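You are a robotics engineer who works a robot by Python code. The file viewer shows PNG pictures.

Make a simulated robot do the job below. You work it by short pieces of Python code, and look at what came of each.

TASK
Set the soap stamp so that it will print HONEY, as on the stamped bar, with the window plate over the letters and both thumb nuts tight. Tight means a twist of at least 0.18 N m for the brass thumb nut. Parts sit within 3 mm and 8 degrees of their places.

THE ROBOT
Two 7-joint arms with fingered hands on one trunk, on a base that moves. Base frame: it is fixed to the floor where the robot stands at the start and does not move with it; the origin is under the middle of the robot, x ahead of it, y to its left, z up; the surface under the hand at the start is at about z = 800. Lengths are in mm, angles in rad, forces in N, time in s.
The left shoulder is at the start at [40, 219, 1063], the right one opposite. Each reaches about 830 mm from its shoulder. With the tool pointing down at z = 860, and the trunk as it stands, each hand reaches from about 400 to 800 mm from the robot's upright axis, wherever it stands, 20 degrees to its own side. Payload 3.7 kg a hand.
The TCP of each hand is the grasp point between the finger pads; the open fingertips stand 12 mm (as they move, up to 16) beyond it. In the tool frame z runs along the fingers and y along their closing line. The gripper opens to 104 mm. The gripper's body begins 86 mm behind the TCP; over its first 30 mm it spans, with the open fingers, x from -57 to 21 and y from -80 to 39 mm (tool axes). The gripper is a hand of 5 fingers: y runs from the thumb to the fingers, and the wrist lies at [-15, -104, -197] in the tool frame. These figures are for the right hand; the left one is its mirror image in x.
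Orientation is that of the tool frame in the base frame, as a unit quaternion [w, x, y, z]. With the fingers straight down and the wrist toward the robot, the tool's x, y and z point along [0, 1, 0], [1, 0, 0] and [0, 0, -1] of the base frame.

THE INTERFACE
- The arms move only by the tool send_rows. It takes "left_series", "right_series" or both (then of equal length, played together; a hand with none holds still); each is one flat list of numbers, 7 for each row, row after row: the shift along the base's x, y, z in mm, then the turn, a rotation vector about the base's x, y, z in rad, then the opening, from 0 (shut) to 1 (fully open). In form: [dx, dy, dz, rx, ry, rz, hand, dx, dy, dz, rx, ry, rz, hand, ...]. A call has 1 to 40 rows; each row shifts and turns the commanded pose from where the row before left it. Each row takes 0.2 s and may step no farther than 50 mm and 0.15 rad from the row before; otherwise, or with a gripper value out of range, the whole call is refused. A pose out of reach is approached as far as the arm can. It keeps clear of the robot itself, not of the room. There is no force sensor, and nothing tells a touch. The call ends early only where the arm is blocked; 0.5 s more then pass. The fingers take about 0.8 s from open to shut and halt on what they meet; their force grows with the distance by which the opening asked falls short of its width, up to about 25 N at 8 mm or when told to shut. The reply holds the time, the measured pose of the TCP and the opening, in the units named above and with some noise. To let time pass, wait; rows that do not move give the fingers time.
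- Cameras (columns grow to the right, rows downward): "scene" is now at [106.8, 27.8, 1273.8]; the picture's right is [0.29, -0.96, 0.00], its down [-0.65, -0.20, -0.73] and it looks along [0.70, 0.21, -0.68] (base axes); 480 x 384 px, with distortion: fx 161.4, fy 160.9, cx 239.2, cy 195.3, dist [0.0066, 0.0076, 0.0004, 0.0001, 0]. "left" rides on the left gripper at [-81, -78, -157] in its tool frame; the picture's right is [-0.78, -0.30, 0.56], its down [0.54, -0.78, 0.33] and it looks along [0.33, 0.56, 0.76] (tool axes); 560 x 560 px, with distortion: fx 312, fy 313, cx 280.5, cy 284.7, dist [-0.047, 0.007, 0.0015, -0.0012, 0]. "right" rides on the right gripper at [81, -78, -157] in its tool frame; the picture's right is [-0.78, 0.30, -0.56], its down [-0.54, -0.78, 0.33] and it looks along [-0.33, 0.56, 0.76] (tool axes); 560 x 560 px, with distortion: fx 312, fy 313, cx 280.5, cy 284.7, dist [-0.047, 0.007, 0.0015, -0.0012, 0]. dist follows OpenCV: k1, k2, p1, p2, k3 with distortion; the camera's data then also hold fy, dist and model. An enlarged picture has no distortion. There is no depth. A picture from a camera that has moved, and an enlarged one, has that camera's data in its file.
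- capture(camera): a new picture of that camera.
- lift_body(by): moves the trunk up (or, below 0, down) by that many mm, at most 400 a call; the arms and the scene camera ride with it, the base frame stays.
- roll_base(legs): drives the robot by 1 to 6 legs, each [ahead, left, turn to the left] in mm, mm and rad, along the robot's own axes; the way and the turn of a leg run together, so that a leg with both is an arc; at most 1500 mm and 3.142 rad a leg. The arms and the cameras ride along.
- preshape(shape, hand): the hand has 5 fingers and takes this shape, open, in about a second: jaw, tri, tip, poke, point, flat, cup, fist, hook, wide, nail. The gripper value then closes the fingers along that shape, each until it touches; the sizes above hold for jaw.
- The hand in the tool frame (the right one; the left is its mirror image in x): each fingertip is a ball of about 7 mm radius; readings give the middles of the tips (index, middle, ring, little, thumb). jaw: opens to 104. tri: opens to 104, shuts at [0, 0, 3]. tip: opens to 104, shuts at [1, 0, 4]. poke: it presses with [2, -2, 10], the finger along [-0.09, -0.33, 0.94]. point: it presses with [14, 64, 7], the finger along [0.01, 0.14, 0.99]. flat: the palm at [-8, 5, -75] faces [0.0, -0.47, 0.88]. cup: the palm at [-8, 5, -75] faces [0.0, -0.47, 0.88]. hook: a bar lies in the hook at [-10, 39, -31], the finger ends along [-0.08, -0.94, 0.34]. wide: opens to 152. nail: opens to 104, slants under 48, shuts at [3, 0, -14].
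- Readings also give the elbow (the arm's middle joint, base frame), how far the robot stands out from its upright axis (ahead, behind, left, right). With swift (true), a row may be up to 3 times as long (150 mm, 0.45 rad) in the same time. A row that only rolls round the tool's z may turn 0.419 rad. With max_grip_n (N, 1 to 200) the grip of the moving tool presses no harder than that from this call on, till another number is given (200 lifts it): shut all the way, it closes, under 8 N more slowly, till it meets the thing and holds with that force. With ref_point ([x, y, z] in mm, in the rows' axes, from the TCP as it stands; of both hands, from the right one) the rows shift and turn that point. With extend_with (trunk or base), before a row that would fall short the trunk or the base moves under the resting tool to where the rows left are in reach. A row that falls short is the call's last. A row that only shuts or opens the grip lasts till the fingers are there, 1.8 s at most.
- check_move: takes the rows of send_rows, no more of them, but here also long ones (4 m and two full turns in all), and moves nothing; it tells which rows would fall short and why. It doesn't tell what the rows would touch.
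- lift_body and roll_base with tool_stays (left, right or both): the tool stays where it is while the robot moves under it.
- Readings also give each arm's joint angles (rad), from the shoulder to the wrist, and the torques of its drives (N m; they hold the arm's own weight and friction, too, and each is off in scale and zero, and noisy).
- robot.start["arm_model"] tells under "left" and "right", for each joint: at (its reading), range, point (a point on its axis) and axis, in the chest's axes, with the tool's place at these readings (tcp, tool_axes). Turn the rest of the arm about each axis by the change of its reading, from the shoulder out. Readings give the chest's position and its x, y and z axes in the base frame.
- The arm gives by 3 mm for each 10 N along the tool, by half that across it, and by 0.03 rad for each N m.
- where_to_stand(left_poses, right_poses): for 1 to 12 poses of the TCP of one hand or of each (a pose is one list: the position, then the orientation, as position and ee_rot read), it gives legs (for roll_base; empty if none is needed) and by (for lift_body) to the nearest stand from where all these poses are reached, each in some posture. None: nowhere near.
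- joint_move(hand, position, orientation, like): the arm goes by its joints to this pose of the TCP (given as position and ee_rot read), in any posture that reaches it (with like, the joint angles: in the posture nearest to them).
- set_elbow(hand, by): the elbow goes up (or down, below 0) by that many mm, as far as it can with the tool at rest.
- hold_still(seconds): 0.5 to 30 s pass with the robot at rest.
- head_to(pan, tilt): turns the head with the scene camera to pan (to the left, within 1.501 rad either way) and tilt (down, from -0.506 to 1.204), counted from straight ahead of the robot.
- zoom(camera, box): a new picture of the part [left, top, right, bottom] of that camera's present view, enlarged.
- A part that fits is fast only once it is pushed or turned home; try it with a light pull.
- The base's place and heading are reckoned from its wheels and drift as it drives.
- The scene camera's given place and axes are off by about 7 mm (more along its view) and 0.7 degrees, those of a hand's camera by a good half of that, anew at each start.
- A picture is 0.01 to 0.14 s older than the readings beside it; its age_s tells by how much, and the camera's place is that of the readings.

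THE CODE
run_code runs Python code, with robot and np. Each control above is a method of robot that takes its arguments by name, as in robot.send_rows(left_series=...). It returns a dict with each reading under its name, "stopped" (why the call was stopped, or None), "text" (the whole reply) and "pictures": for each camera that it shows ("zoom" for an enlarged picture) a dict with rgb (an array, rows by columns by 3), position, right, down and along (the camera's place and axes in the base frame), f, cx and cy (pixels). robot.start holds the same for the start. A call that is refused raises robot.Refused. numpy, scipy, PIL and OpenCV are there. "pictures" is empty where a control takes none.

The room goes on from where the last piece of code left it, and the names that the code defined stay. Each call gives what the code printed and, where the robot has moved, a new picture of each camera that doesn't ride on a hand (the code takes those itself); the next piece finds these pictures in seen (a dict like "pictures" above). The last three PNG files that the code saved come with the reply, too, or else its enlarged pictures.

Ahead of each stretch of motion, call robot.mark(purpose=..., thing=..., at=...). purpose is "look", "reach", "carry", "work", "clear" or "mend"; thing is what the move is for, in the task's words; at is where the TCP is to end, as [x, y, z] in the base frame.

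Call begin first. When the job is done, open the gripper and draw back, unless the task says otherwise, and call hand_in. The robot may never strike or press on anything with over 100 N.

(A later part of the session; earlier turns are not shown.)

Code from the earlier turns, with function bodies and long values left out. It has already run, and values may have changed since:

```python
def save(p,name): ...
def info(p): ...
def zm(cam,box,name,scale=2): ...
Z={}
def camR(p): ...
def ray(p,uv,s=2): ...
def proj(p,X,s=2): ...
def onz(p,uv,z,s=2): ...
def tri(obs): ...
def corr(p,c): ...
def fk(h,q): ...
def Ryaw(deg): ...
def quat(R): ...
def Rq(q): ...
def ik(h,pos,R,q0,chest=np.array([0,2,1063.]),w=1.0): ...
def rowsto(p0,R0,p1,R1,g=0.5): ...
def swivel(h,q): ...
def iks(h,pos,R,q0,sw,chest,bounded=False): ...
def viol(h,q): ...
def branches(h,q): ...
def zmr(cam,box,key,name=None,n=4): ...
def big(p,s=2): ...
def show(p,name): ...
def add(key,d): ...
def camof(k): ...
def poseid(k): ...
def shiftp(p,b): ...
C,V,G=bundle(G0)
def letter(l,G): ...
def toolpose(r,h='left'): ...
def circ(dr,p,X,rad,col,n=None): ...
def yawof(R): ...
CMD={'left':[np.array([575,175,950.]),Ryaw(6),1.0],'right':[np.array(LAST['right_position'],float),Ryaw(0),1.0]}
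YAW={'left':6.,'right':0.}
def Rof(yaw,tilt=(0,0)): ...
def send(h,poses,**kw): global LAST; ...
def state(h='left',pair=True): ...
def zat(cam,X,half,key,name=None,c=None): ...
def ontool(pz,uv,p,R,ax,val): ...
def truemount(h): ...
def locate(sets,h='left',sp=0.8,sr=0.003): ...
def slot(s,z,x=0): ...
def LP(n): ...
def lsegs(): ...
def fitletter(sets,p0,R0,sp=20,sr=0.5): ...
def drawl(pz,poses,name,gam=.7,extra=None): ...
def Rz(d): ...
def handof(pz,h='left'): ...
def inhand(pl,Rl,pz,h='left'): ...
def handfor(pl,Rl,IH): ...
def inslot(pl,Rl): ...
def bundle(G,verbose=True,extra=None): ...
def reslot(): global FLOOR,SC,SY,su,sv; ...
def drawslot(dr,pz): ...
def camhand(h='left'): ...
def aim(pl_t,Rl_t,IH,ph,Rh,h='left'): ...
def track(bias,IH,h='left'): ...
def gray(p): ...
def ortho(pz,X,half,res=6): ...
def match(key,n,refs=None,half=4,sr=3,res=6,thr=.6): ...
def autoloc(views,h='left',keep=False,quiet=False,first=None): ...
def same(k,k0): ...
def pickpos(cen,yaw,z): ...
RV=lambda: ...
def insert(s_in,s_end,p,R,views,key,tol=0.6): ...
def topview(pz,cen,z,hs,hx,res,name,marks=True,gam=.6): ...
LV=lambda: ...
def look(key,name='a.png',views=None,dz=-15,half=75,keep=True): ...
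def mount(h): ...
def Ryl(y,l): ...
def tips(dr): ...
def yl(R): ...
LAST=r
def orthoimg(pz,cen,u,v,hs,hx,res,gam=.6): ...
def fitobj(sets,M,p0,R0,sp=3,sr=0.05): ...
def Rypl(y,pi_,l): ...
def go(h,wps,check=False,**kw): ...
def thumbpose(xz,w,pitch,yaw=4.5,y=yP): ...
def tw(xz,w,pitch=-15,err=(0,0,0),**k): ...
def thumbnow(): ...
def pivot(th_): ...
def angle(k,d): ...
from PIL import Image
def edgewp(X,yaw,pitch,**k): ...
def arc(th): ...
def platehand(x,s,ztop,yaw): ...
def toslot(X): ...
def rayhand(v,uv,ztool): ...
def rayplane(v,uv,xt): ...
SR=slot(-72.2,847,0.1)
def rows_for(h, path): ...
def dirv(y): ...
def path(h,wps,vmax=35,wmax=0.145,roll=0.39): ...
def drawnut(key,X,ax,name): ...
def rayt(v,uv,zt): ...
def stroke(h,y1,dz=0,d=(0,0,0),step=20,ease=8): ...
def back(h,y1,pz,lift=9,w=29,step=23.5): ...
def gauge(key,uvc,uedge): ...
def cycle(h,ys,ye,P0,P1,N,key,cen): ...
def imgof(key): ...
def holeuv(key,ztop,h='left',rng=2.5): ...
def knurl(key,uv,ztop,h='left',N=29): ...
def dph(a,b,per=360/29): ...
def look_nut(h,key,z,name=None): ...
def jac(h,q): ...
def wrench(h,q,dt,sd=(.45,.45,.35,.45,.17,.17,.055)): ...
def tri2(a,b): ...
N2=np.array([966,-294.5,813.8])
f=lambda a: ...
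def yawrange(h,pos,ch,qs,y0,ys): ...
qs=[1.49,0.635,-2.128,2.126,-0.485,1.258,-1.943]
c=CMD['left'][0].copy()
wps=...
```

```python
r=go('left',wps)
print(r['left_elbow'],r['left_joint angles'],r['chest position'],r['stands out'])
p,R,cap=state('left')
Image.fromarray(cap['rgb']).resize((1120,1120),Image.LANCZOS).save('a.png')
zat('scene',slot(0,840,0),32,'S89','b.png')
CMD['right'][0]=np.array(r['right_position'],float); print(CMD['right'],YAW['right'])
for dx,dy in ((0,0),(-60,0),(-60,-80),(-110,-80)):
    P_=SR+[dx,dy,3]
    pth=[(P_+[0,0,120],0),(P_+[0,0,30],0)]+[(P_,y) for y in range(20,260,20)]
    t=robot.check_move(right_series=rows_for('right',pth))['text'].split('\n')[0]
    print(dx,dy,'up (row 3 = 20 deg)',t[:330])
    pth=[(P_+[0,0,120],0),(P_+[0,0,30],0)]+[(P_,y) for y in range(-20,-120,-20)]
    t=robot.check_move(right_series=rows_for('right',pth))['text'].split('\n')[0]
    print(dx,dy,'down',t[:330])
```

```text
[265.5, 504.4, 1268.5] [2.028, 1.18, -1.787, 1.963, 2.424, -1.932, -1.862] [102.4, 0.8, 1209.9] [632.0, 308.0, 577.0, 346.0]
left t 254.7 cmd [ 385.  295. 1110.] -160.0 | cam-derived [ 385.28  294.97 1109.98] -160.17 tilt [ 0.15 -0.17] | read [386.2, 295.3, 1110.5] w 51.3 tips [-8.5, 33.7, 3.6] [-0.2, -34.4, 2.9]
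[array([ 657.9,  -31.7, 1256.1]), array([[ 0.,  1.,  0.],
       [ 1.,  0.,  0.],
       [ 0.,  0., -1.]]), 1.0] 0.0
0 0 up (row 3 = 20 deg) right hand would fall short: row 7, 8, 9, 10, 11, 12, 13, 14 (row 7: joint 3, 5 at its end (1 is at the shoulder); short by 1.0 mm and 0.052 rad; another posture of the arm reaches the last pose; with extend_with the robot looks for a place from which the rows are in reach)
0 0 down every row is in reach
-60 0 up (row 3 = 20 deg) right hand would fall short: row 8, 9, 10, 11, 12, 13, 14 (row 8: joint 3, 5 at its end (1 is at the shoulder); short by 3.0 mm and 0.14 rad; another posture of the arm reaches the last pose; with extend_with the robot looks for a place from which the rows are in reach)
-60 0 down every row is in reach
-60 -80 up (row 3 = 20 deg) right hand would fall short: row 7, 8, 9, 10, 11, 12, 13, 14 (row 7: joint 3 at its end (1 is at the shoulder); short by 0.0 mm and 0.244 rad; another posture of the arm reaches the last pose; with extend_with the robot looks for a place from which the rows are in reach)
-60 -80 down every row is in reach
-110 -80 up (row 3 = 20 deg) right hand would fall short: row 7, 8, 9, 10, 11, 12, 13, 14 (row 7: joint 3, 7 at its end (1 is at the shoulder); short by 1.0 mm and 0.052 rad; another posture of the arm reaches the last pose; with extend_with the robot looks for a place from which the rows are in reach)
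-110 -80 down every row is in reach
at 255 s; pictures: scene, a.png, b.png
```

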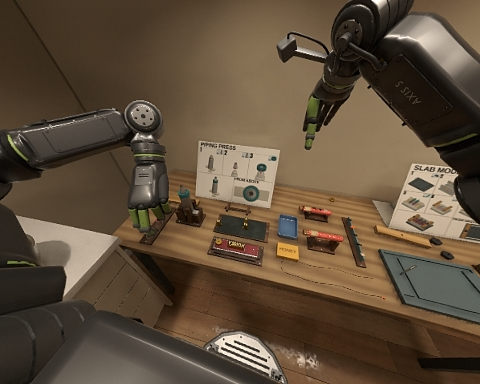

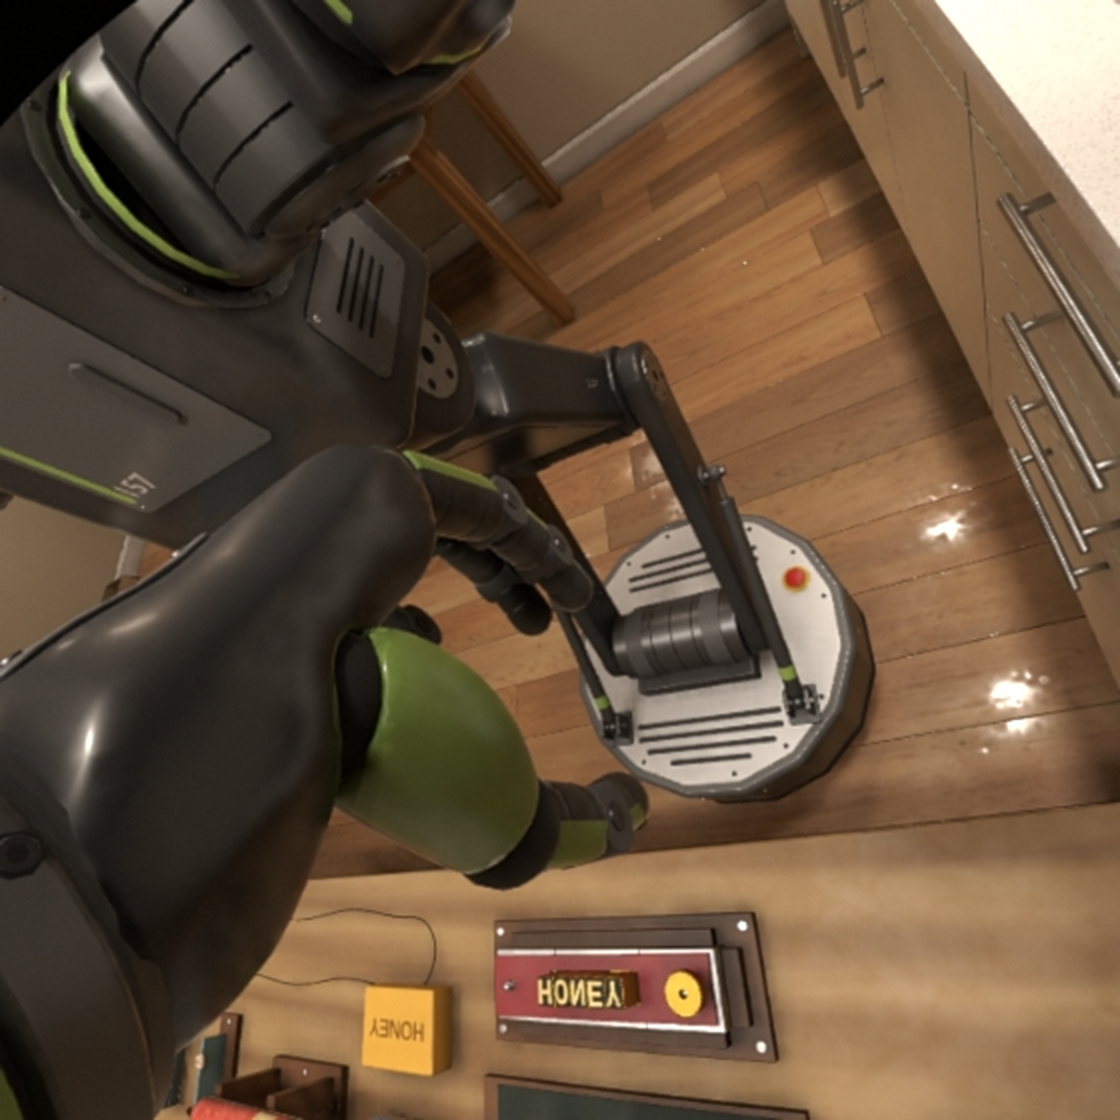

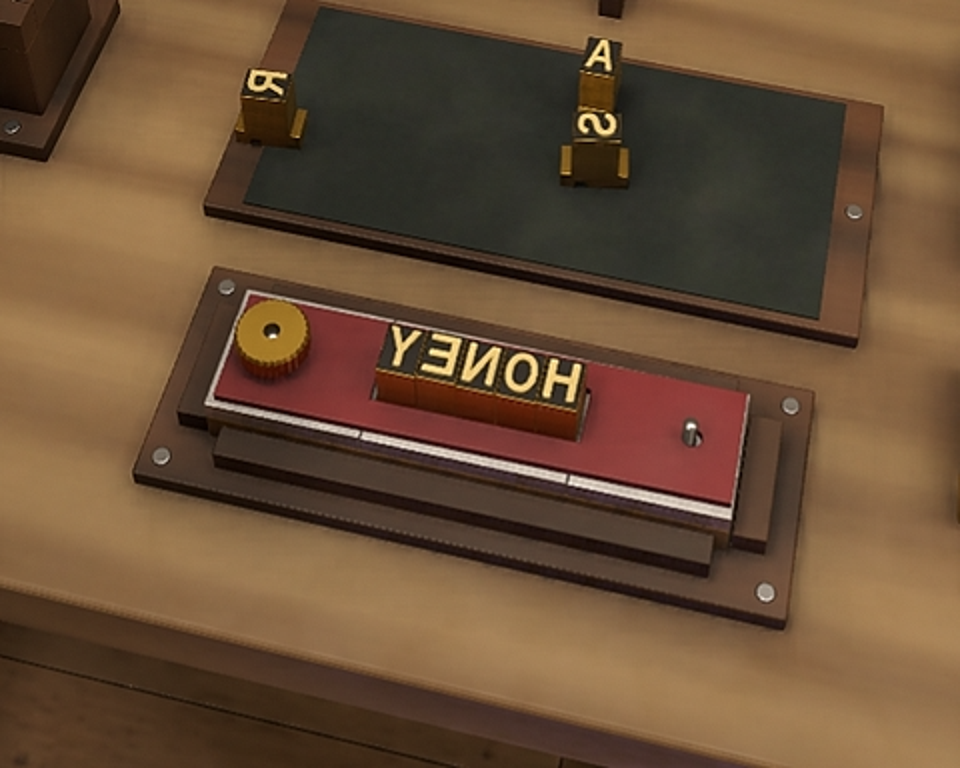

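```python
robot.mark(purpose='reach',thing='brass thumb nut (far one)',at=[966.0,-294.5,813.8])
r=robot.preshape(shape='tri',hand='right'); LAST=r; CMD['right'][2]=1.0
b0=np.array(r['robot x, y, heading']); pr0=np.array(r['right_position']); pl0=np.array(r['left_position'])
r=robot.roll_base(legs=[[185,0,0]]); LAST=r
print(r['stopped']); print(r['text'])
def afterroll(b0,b1):
    for h in ('left','right'):
        dy=np.degrees(b1[2]-b0[2]); Rr=Rz(dy)
        CMD[h][0]=np.r_[b1[:2],0]+Rr@(CMD[h][0]-np.r_[b0[:2],0]); YAW[h]+=dy; CMD[h][1]=Rr@CMD[h][1]
afterroll(b0,np.array(r['robot x, y, heading'])); print(CMD,YAW)
zat('right',N2,60,'R90','a.png')
zat('scene',N2,25,'S90','b.png')
```

```text
None
t: 258.0
left_position: [576.7, 292.9, 1108.4]
left_ee_rot: [0.001, 0.816, -0.578, 0.001]
left_gripper_width: 51.3
left_shape: tri
left_fingertips: [[-8.5, 33.7, 3.6], [8.3, 33.3, 3.5], [24.8, -7.0, -56.1], [36.0, -8.5, -62.3], [-0.2, -34.4, 2.9]]
left_joint angles: [2.026, 1.18, -1.789, 1.963, 2.424, -1.934, -1.864]
left_joint torques: [9.55, -3.18, 5.75, -1.64, 0.78, -0.05, 0.09]
left_elbow: [456.4, 502.6, 1266.9]
right_position: [843.1, -35.4, 1255.1]
right_ee_rot: [0.0, 0.71, 0.704, -0.001]
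right_gripper_width: 102.1
right_shape: tri
right_fingertips: [[9.3, 58.3, 3.0], [-9.0, 58.9, 4.1], [-25.0, -7.0, -54.4], [-36.3, -7.9, -60.6], [-0.7, -60.9, 1.7]]
right_joint angles: [1.824, 0.222, -1.105, 1.325, -2.047, 1.812, -2.189]
right_joint torques: [15.75, 1.08, 5.96, 0.52, -0.62, -0.19, 0.08]
right_elbow: [624.2, -275.2, 1297.3]
trunk travel left (down, up): [-448.0, 24.0]
robot x, y, heading: [285.5, 1.6, -0.01]
stands out: [633.0, 307.0, 577.0, 346.0]
chest position: [289.8, 1.6, 1210.0]
chest axes: [[1.0, -0.0062, -0.0034], [0.0061, 1.0, -0.0015], [0.0034, 0.0014, 1.0]]
head pan, tilt: [0.291, 0.745]
{'left': [array([ 571.27,  295.89, 1110.  ]), array([[ 0.34, -0.94,  0.  ],
       [-0.94, -0.34,  0.  ],
       [ 0.  ,  0.  , -1.  ]]), np.float64(0.5)], 'right': [array([ 842.21,  -32.44, 1256.1 ]), array([[ 0.01,  1.  ,  0.  ],
       [ 1.  , -0.01,  0.  ],
       [ 0.  ,  0.  , -1.  ]]), 1.0]} {'left': np.float64(-160.3437746770785), 'right': np.float64(-0.34377467707849396)}
at 258 s; pictures: scene, a.png, b.png
```

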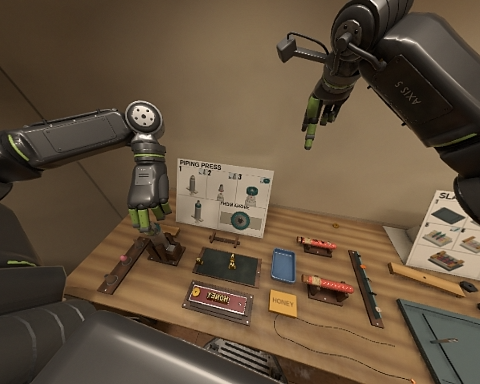

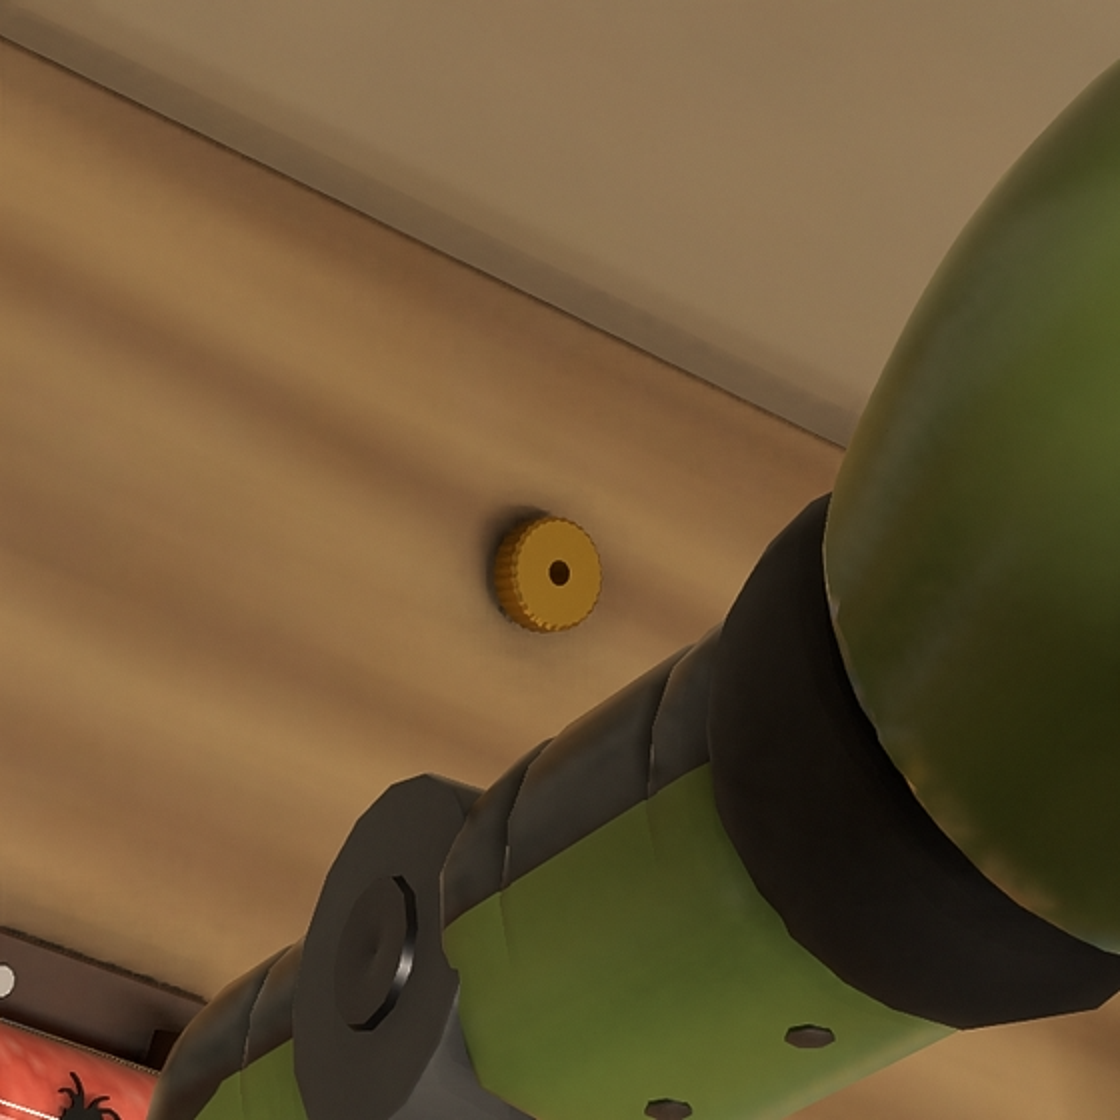

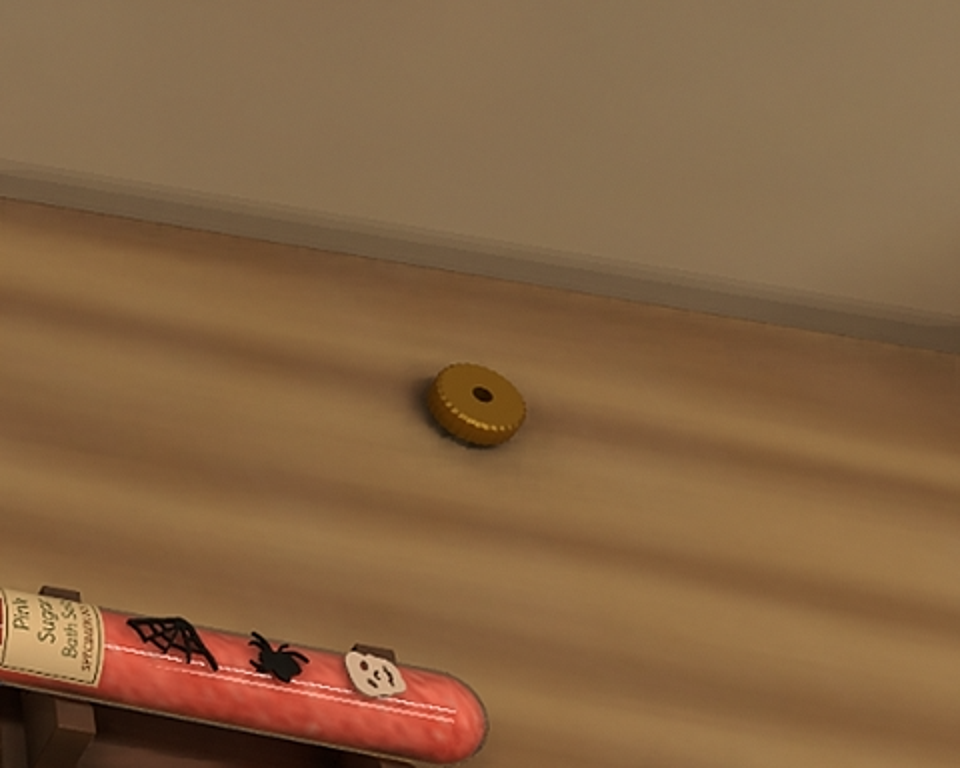

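```python
na=onz(V['R90'],(559,572),813.8); nb=onz(V['S90'],(482,394),813.8); print(na,nb)
print('edge',[onz(V['R90'],uv,801.4) for uv in [(0,37),(500,281),(840,447)]])
CMD['right'][0]=np.array(LAST['right_position'],float)
N2=(2*na+nb)/3
c=CMD['right'][0].copy(); YN=-36
wps=[dict(p=c+(N2+[-25,25,150]-c)*0.06,yaw=-2,n=1),dict(p=N2+[-25,25,150],yaw=-30,g=45/104,n=9),dict(p=N2+[-6,6,85],yaw=-35,g=38/104,n=2),dict(p=N2+[-1,0,50],yaw=YN,g=36/104,n=2),dict(n=1)]
go('right',wps+[dict(p=N2,n=2)],check=True)
```

```text
[ 962.35 -295.96  813.8 ] [ 961.65 -293.58  813.8 ]
edge [array([1013.9, -120.5,  801.4]), array([1023.44, -262.34,  801.4 ]), array([1030.83, -372.57,  801.4 ])]
every row is in reach
right fingertips at the last pose, as now bent (base frame): [[1012.0, -323.0, 813.0], [1003.0, -338.0, 812.0], [940.0, -312.0, 871.0], [933.0, -320.0, 877.0], [912.0, -261.0, 814.0]]
at 258 s; pictures: scene
```

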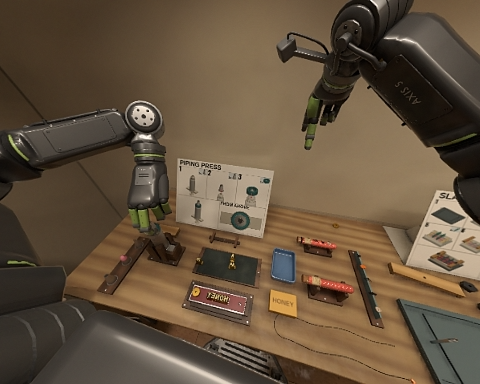

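```python
robot.mark(purpose='reach',thing='brass thumb nut (far one)',at=[float(a) for a in N2])
r=go('right',wps)
print(r['right_joint angles'],r['right_elbow'],r['right_fingertips'],r['chest position'])
p,R,cap=state('right')
Image.fromarray(cap['rgb']).resize((1120,1120),Image.LANCZOS).save('a.png')
zat('right',N2+[0,0,20],90,'R91','b.png')
zat('scene',N2+[0,0,30],25,'S91','c.png')
print(C['right'],C['left'])
```

```text
[1.229, 0.494, -1.368, 0.956, -2.454, 1.164, -1.895] [596.2, -353.1, 1112.0] [[9.2, 24.9, 4.7], [-8.3, 25.4, 4.6], [-25.0, -7.0, -54.4], [-36.4, -7.9, -62.2], [-0.2, -25.2, 2.6]] [290.5, 0.2, 1205.3]
right t 262.1 cmd [ 961.11 -295.17  863.8 ] -36.0 | cam-derived [ 963.   -297.57  866.59] -35.99 tilt [-0.26 -0.23] | read [961.4, -296.3, 866.7] w 36.4 tips [9.2, 24.9, 4.7] [-0.2, -25.2, 2.6]
[-2.61  0.35  0.41 -0.   -0.   -0.  ] [-2.73 -0.67  3.11 -0.   -0.01 -0.  ]
at 262 s; pictures: scene, a.png, b.png, c.png
```

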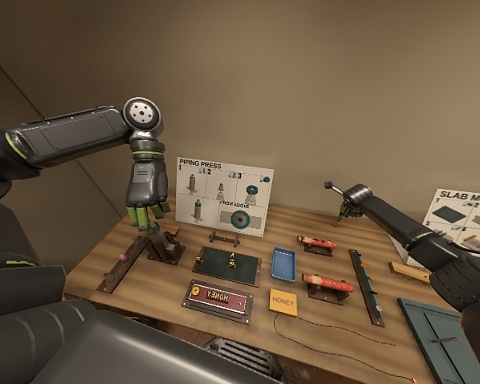

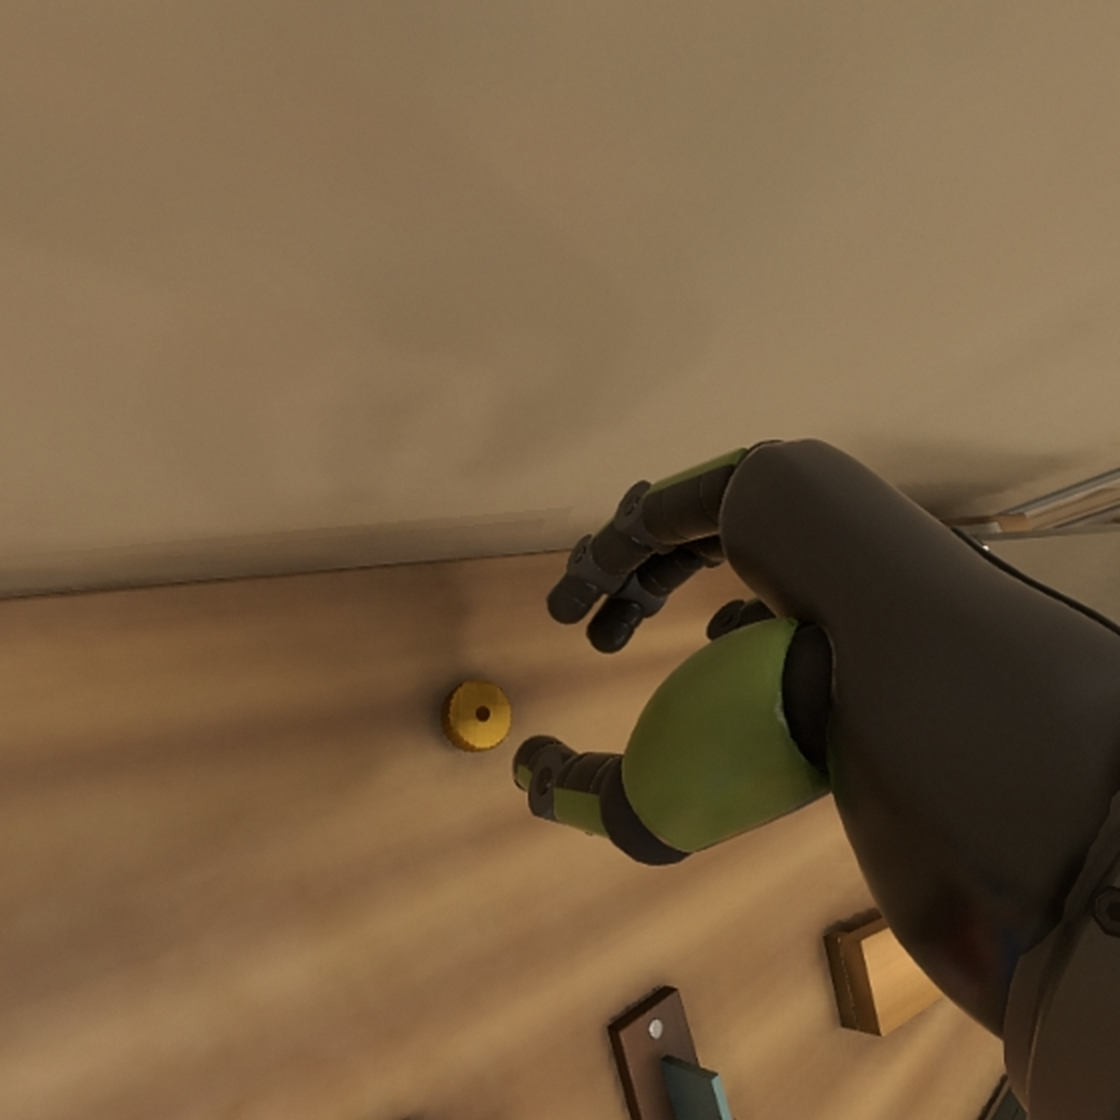

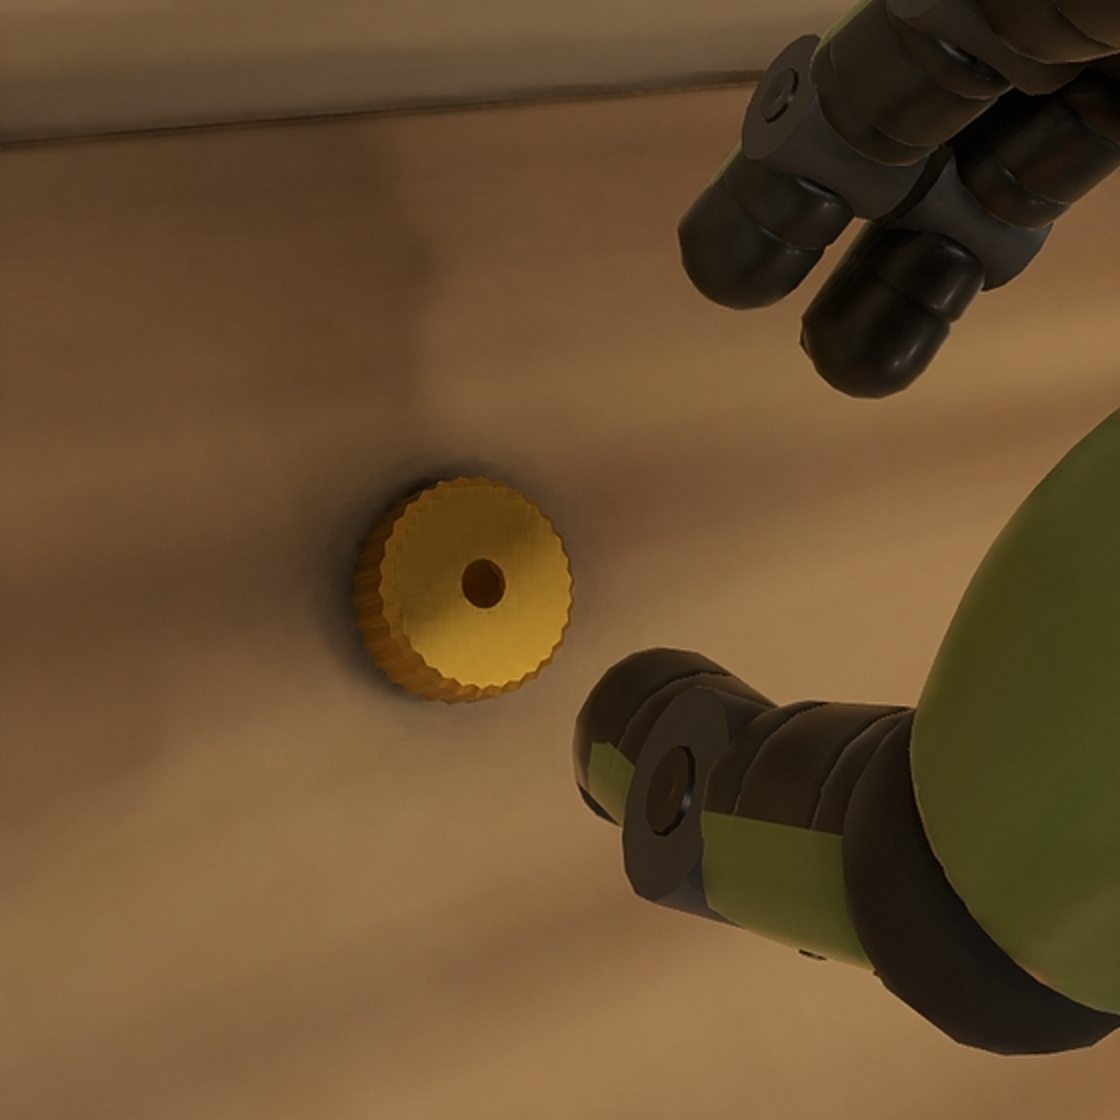

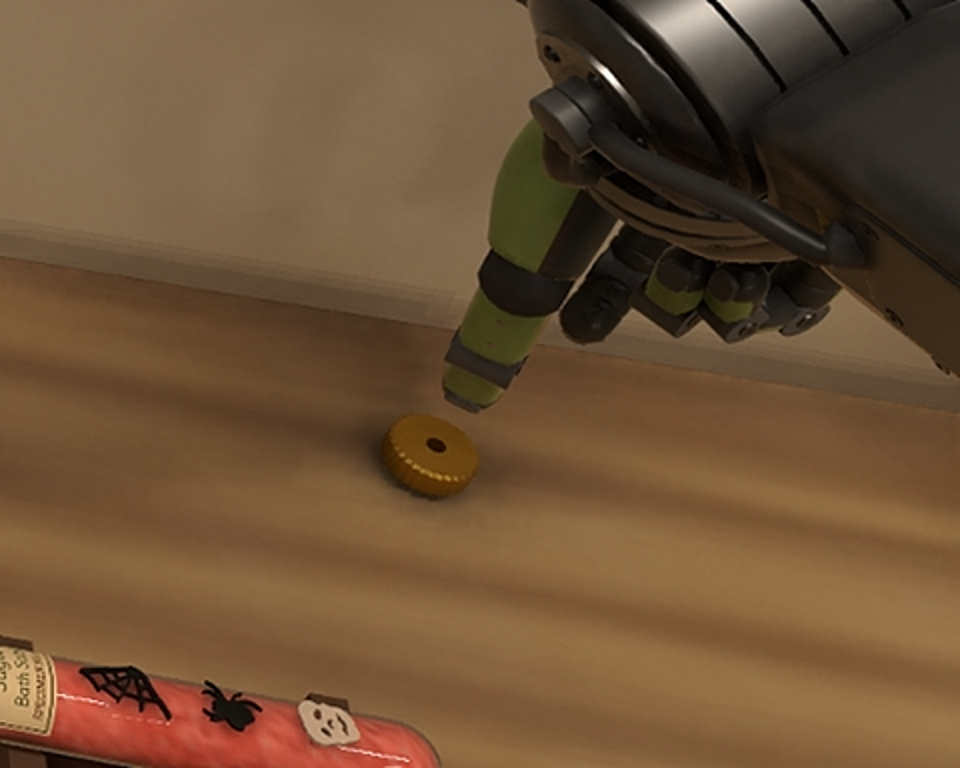

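```python
def rayt2(v,uv,zt,h):
    ph,Rh=handof(v,h); o=Rh.T@(v['position']-ph); X=Rh.T@(onz(v,uv,800)-ph); d=X-o
    return o+d*(zt-o[2])/d[2]
v=V['R91']; ph,Rh=handof(v,'right'); print(ph,yawof(Rh),np.degrees(Rh[:2,2]))
print(LAST['right_position'],LAST['right_fingertips'])
for nm,uv,zt in [('index',(738,252),4.7),('middle',(862,338),4.6),('thumb',(640,735),2.6)]:
    print(nm,rayt2(v,uv,zt,'right'))
X=onz(v,(483,583),813.7); print('nut',X,Rh.T@(X-ph))
print('scene',onz(V['S91'],(436,445),813.7))
print(C)
from PIL import Image
Image.fromarray(np.asarray(Z['R91']['rgb']).astype(np.uint8)).save('r91.png')
```

```text
[ 963.   -297.57  866.59] -35.98601719937234 [-0.26 -0.23]
[961.4, -296.3, 866.7] [[9.2, 24.9, 4.7], [-8.3, 25.4, 4.6], [-25.0, -7.0, -54.4], [-36.4, -7.9, -62.2], [-0.2, -25.2, 2.6]]
index [ 7.36 25.99  4.7 ]
middle [-10.41  25.57   4.6 ]
thumb [  0.82 -25.95   2.6 ]
nut [ 961.9  -295.63  813.7 ] [ 1.23 -1.97 52.88]
scene [ 961.61 -293.7   813.7 ]
{'left': array([-2.73, -0.67,  3.11, -0.  , -0.01, -0.  ]), 'right': array([-2.61,  0.35,  0.41, -0.  , -0.  , -0.  ]), 'scene': array([ -1.94,  -0.35, -16.92,   0.  ,   0.01,  -0.01])}
at 262 s; pictures: r91.png
```

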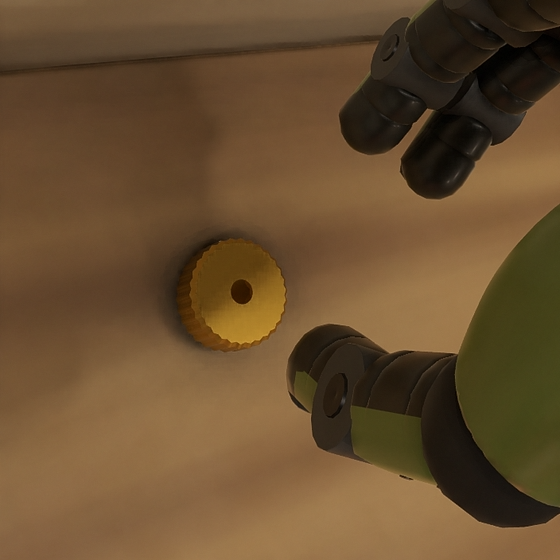

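```python
robot.mark(purpose='reach',thing='second brass thumb nut',at=[960.6,-293.2,814.5])
P=np.array([960.5,-293.3,813.2])
r=go('right',[dict(p=P+[0,0,12],n=3),dict(p=P,n=2),dict(n=1)])
p,R,c=state('right')
print(r['right_joint torques'])
zat('right',p+[0,0,-3],60,'R92','R92.png')
zat('scene',p+[0,0,-3],25,'S92','S92.png')
```

```text
right t 263.4 cmd [ 960.5 -293.3  813.2] -36.0 | cam-derived [ 958.48 -294.16  814.93] -36.0 tilt [-0.33 -0.26] | read [958.6, -293.3, 815.3] w 35.6 tips [9.2, 24.9, 4.7] [-0.2, -25.2, 2.6]
[16.95, 1.97, 4.31, 2.08, -0.8, -0.12, 0.13]
at 263 s; pictures: scene, R92.png, S92.png
```

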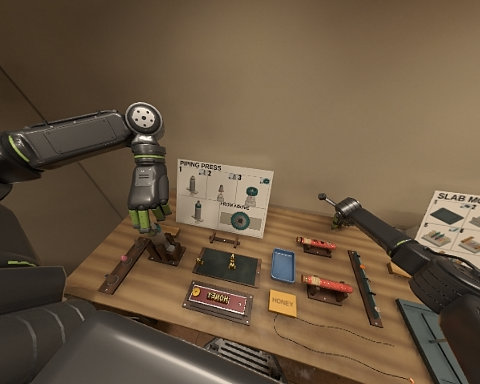

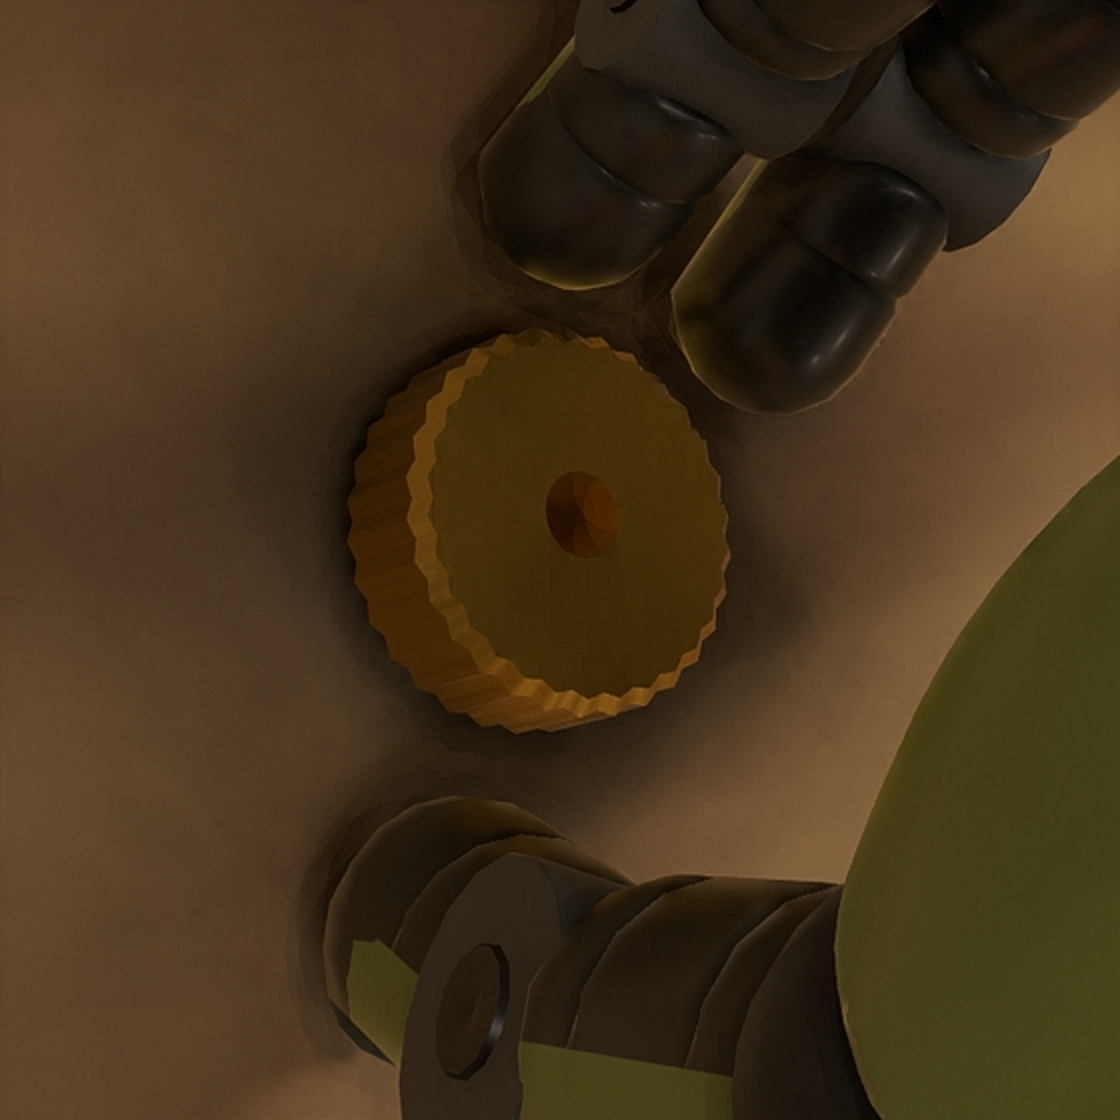

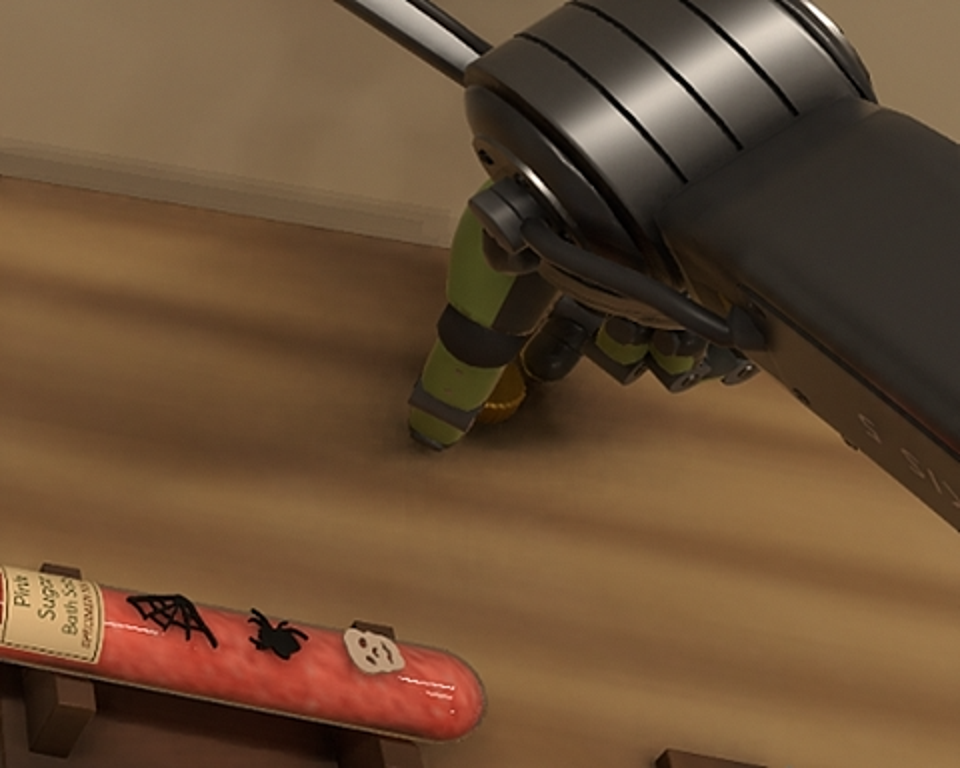

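```python
v=V['R92']; ph,Rh=handof(v,'right'); print(ph)
for nm,uv,zt in [('index',(575,192),4.7),('middle',(778,308),4.6),('thumb',(440,915),2.6)]:
    print(nm,rayt2(v,uv,zt,'right'))
X=onz(v,(582,514),813.7); print('nut',X,Rh.T@(X-ph))
for uv in [(540,328),(730,555),(580,716),(408,520)]:
    Y=onz(v,uv,812.7); print(Y-X,np.linalg.norm((Y-X)[:2]))
```

```text
[ 958.48 -294.16  814.93]
index [ 7.34 25.97  4.7 ]
middle [-11.36  27.34   4.6 ]
thumb [  0.07 -25.23   2.6 ]
nut [ 960.86 -295.44  813.7 ] [0.37 2.68 1.22]
[12.95 -0.59 -1.  ] 12.963723293381447
[ -4.21 -12.43  -1.  ] 13.124395351692478
[-12.77   2.87  -1.  ] 13.092462673910635
[ 1.42 12.97 -1.  ] 13.043408078526177
at 263 s; pictures: none, as the robot has not moved
```

```python
P=np.array([962.6,-293.4,812.6])
r=go('right',[dict(p=P,n=1),dict(g=0,n=1)],max_grip_n=5)
p,R,c=state('right'); print(r['right_fingertips'],r['right_joint torques'])
zat('right',p+[0,0,-3],60,'R93','R93.png')
```

```text
right t 265.1 cmd [ 962.6 -293.4  812.6] -36.0 | cam-derived [ 961.71 -293.87  814.25] -35.9 tilt [-0.17 -0.2 ] | read [961.9, -294.4, 815.3] w 20.7 tips [7.5, 15.9, 4.0] [0.0, -19.5, 2.6]
[[7.5, 15.9, 4.0], [-9.0, 15.6, 3.7], [-24.8, -6.4, -60.4], [-36.1, -7.0, -66.1], [0.0, -19.5, 2.6]] [16.3, 1.39, 4.06, 1.32, -0.72, -0.06, 0.01]
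at 265 s; pictures: scene, R93.png
```

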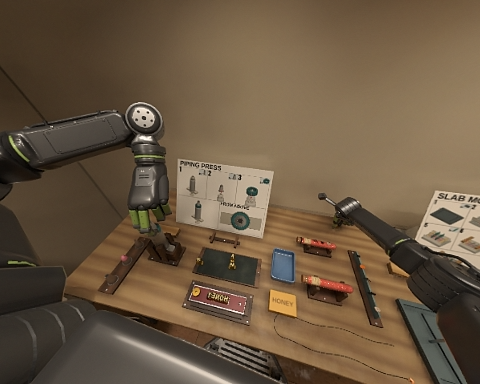

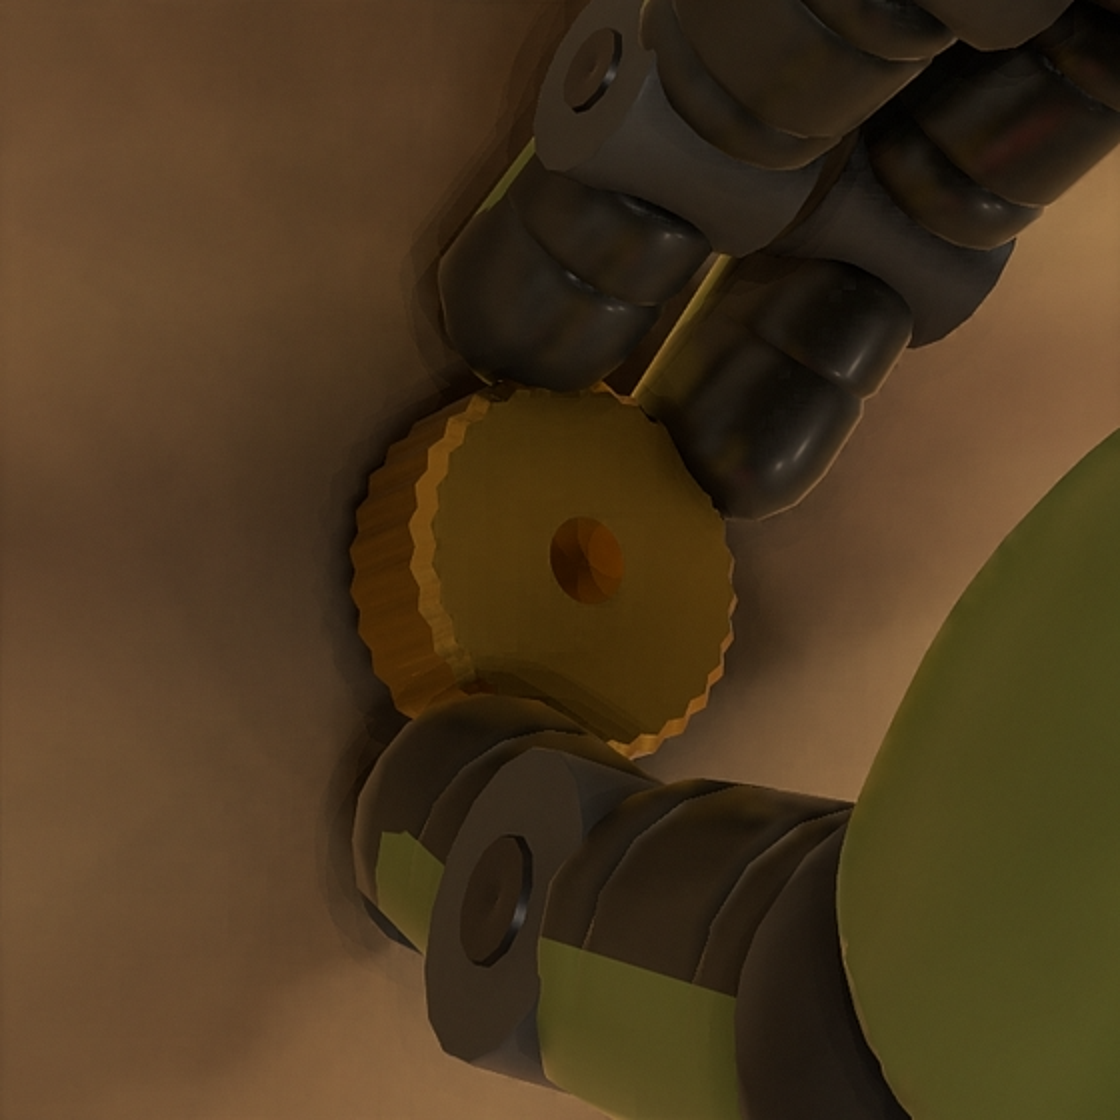

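```python
robot.mark(purpose='carry',thing='second brass thumb nut',at=[524.3,55.4,851])
v=V['R93']; ph,Rh=handof(v,'right'); X=onz(v,(586,560),813.7); NH=Rh.T@(X-ph); print('in hand',NH)
P=CMD['right'][0].copy()
r=go('right',[dict(p=P+[0,0,8],n=1),dict(p=P+[0,0,24],n=1),dict(p=P+[-10,0,55],n=1),dict(p=P+[-25,5,90],n=1),dict(p=P+[-40,12,115],n=1),dict(p=P+[-48,16,125],n=1)],max_grip_n=5)
p,R,c=state('right'); print(r['right_fingertips'],r['right_joint torques'])
v=zat('right',p+[0,0,-3],60,'R94','R94.png')
print(r['text'][:1500])
```

```text
in hand [-0.69 -0.38  0.56]
right t 266.8 cmd [ 914.6 -277.4  937.6] -36.0 | cam-derived [ 913.9  -279.77  938.86] -35.97 tilt [-0.13 -0.2 ] | read [912.3, -279.8, 939.5] w 21.3 tips [7.5, 15.9, 4.0] [0.0, -19.5, 2.6]
[[7.5, 15.9, 4.0], [-9.2, 15.7, 3.2], [-25.0, -6.9, -64.3], [-36.9, -6.0, -68.3], [0.0, -19.5, 2.6]] [15.56, 1.27, 6.62, 1.05, -0.8, -0.04, 0.01]
t: 266.8
left_position: [574.9, 292.3, 1109.4]
left_ee_rot: [0.0, 0.816, -0.578, 0.001]
left_gripper_width: 51.3
left_shape: tri
left_fingertips: [[-8.5, 33.7, 3.6], [8.3, 33.3, 3.5], [24.8, -7.0, -56.1], [36.0, -8.5, -62.3], [-0.2, -34.4, 2.9]]
left_joint angles: [2.021, 1.182, -1.792, 1.965, 2.417, -1.929, -1.869]
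left_joint torques: [9.13, -4.05, 5.44, -1.6, 0.66, -0.17, 0.06]
left_elbow: [456.2, 503.6, 1270.2]
right_position: [912.3, -279.8, 939.5]
right_ee_rot: [0.002, 0.891, 0.454, -0.001]
right_gripper_width: 21.3
right_shape: tri
right_fingertips: [[7.5, 15.9, 4.0], [-9.2, 15.7, 3.2], [-25.0, -6.9, -64.3], [-36.9, -6.0, -68.3], [0.0, -19.5, 2.6]]
right_joint angles: [1.297, 0.66, -1.368, 1.372, -2.423, 1.408, -1.772]
right_joint torques: [15.56, 1.27, 6.62, 1.05, -0.8, -0.04, 0.01]
right_elbow: [580.6, -400.5, 1148.2]
right joints allow a turn about the tool's z of: [1.222, -0.873]
trunk travel left (down, up): [-450.0, 21.0]
robot x, y, heading: [285.3, 1.6, -0.008]
stands out: [674.0, 305.0, 576.0, 470.0]
chest position: [288.9, 0.2, 1213.0]
chest axes: [[1.0, -0.0061, -0.0025], [0.0061, 1.0, -0.0004], [0.0025, 0.0003, 1.0]]
head pan, tilt: [0.291, 0.745]
at 267 s; pictures: scene, R94.png
```

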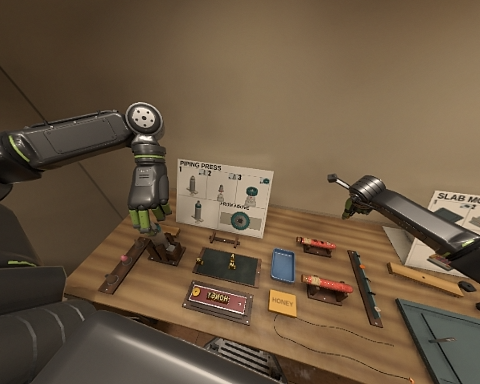

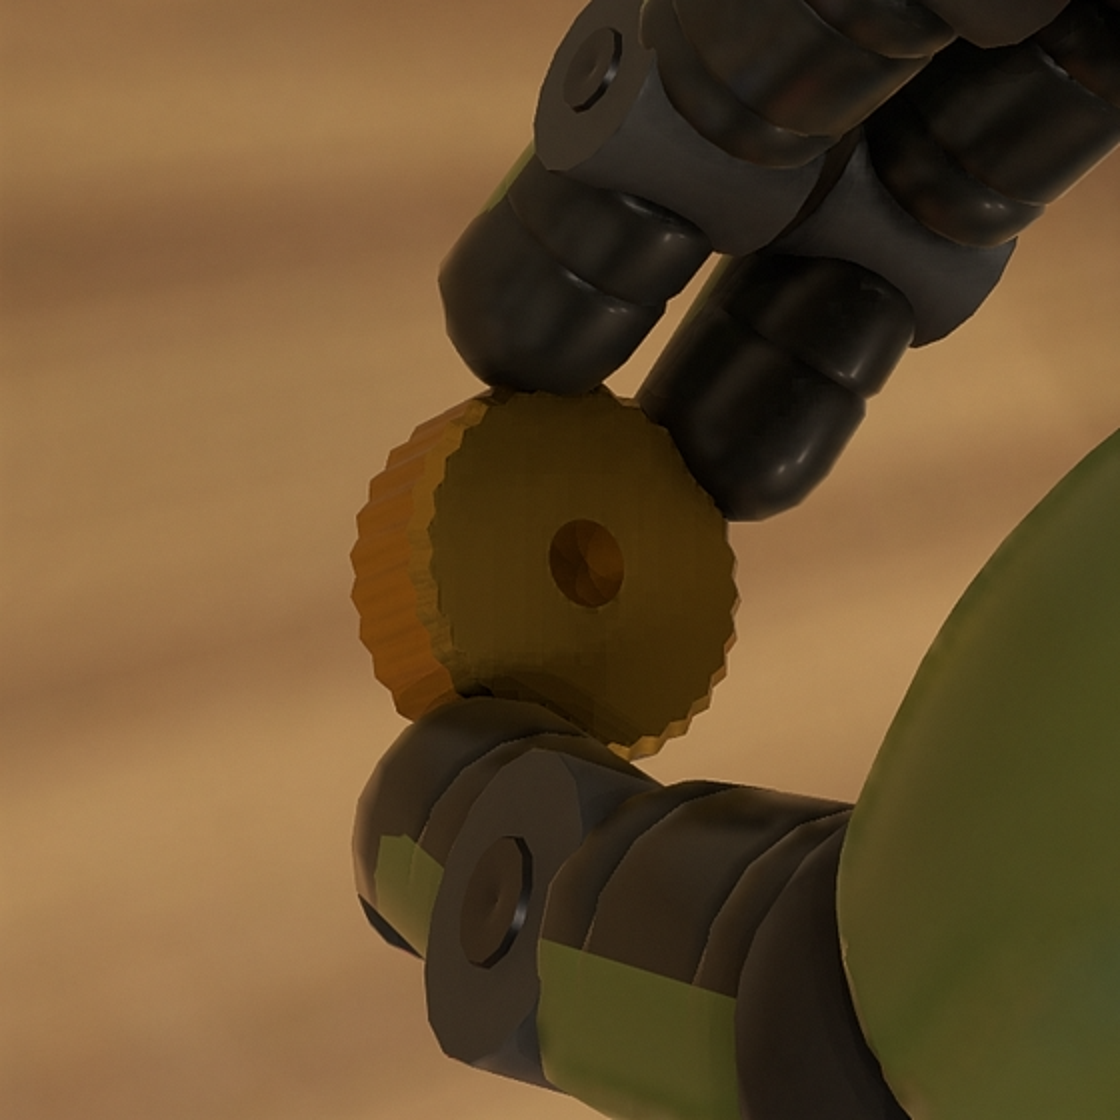

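```python
import re
def chk(h,pth):
    return robot.check_move(**{h+'_series':rows_for(h,pth)})['text']
for dx in (110,140,170,200):
    P=np.array([524.3+dx,55.4,849.])
    pth=[(P+[0,0,40],60),(P,90)]+[(P,y) for y in (100,110)]
    t1=chk('right',pth)
    pth=[(P+[0,0,40],60),(P,90)]+[(P,y) for y in (45,0,-45,-70,-90,-100,-110,-120,-130)]
    t2=chk('right',pth)
    print(dx,'UP:',t1[:300]); print('   DN:',t2[:400])
```

```text
110 UP: every row is in reach
right fingertips at the last pose, as now bent (base frame): [[619.0, 67.0, 847.0], [635.0, 73.0, 848.0], [658.0, 58.0, 915.0], [669.0, 62.0, 920.0], [639.0, 37.0, 848.0]]
   DN: every row is in reach
right fingertips at the last pose, as now bent (base frame): [[628.0, 37.0, 847.0], [615.0, 48.0, 848.0], [617.0, 75.0, 915.0], [608.0, 83.0, 920.0], [645.0, 69.0, 848.0]]
140 UP: every row is in reach
right fingertips at the last pose, as now bent (base frame): [[649.0, 67.0, 847.0], [665.0, 73.0, 848.0], [688.0, 58.0, 915.0], [699.0, 62.0, 920.0], [669.0, 37.0, 848.0]]
   DN: every row is in reach
right fingertips at the last pose, as now bent (base frame): [[658.0, 37.0, 847.0], [645.0, 48.0, 848.0], [647.0, 75.0, 915.0], [638.0, 83.0, 920.0], [675.0, 69.0, 848.0]]
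170 UP: right hand would fall short: row 4 (row 4: joint 3, 5 at its end (1 is at the shoulder); short by 2.0 mm and 0.14 rad; another posture of the arm reaches the last pose; with extend_with the robot looks for a place from which the rows are in reach)
right fingertips at the last pose, as now bent (base
   DN: every row is in reach
right fingertips at the last pose, as now bent (base frame): [[688.0, 37.0, 847.0], [675.0, 48.0, 848.0], [677.0, 75.0, 915.0], [668.0, 83.0, 920.0], [705.0, 69.0, 848.0]]
200 UP: right hand would fall short: row 3, 4 (row 3: joint 3, 5 at its end (1 is at the shoulder); short by 2.0 mm and 0.087 rad; another posture of the arm reaches the last pose; with extend_with the robot looks for a place from which the rows are in reach)
right fingertips at the last pose, as now bent (
   DN: right hand would fall short: row 11 (row 11: the arm would meet the robot's body; short by 0.0 mm and 0.087 rad; the last pose is in reach with the trunk moved by -50.0 mm; with extend_with the robot looks for a place from which the rows are in reach)
right fingertips at the last pose, as now bent (base frame): [[718.0, 37.0, 847.0], [705.0, 48.0, 848.0], [707.0, 75.0, 915.0], [698.0, 83.0, 920.0]
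at 267 s; pictures: scene
```

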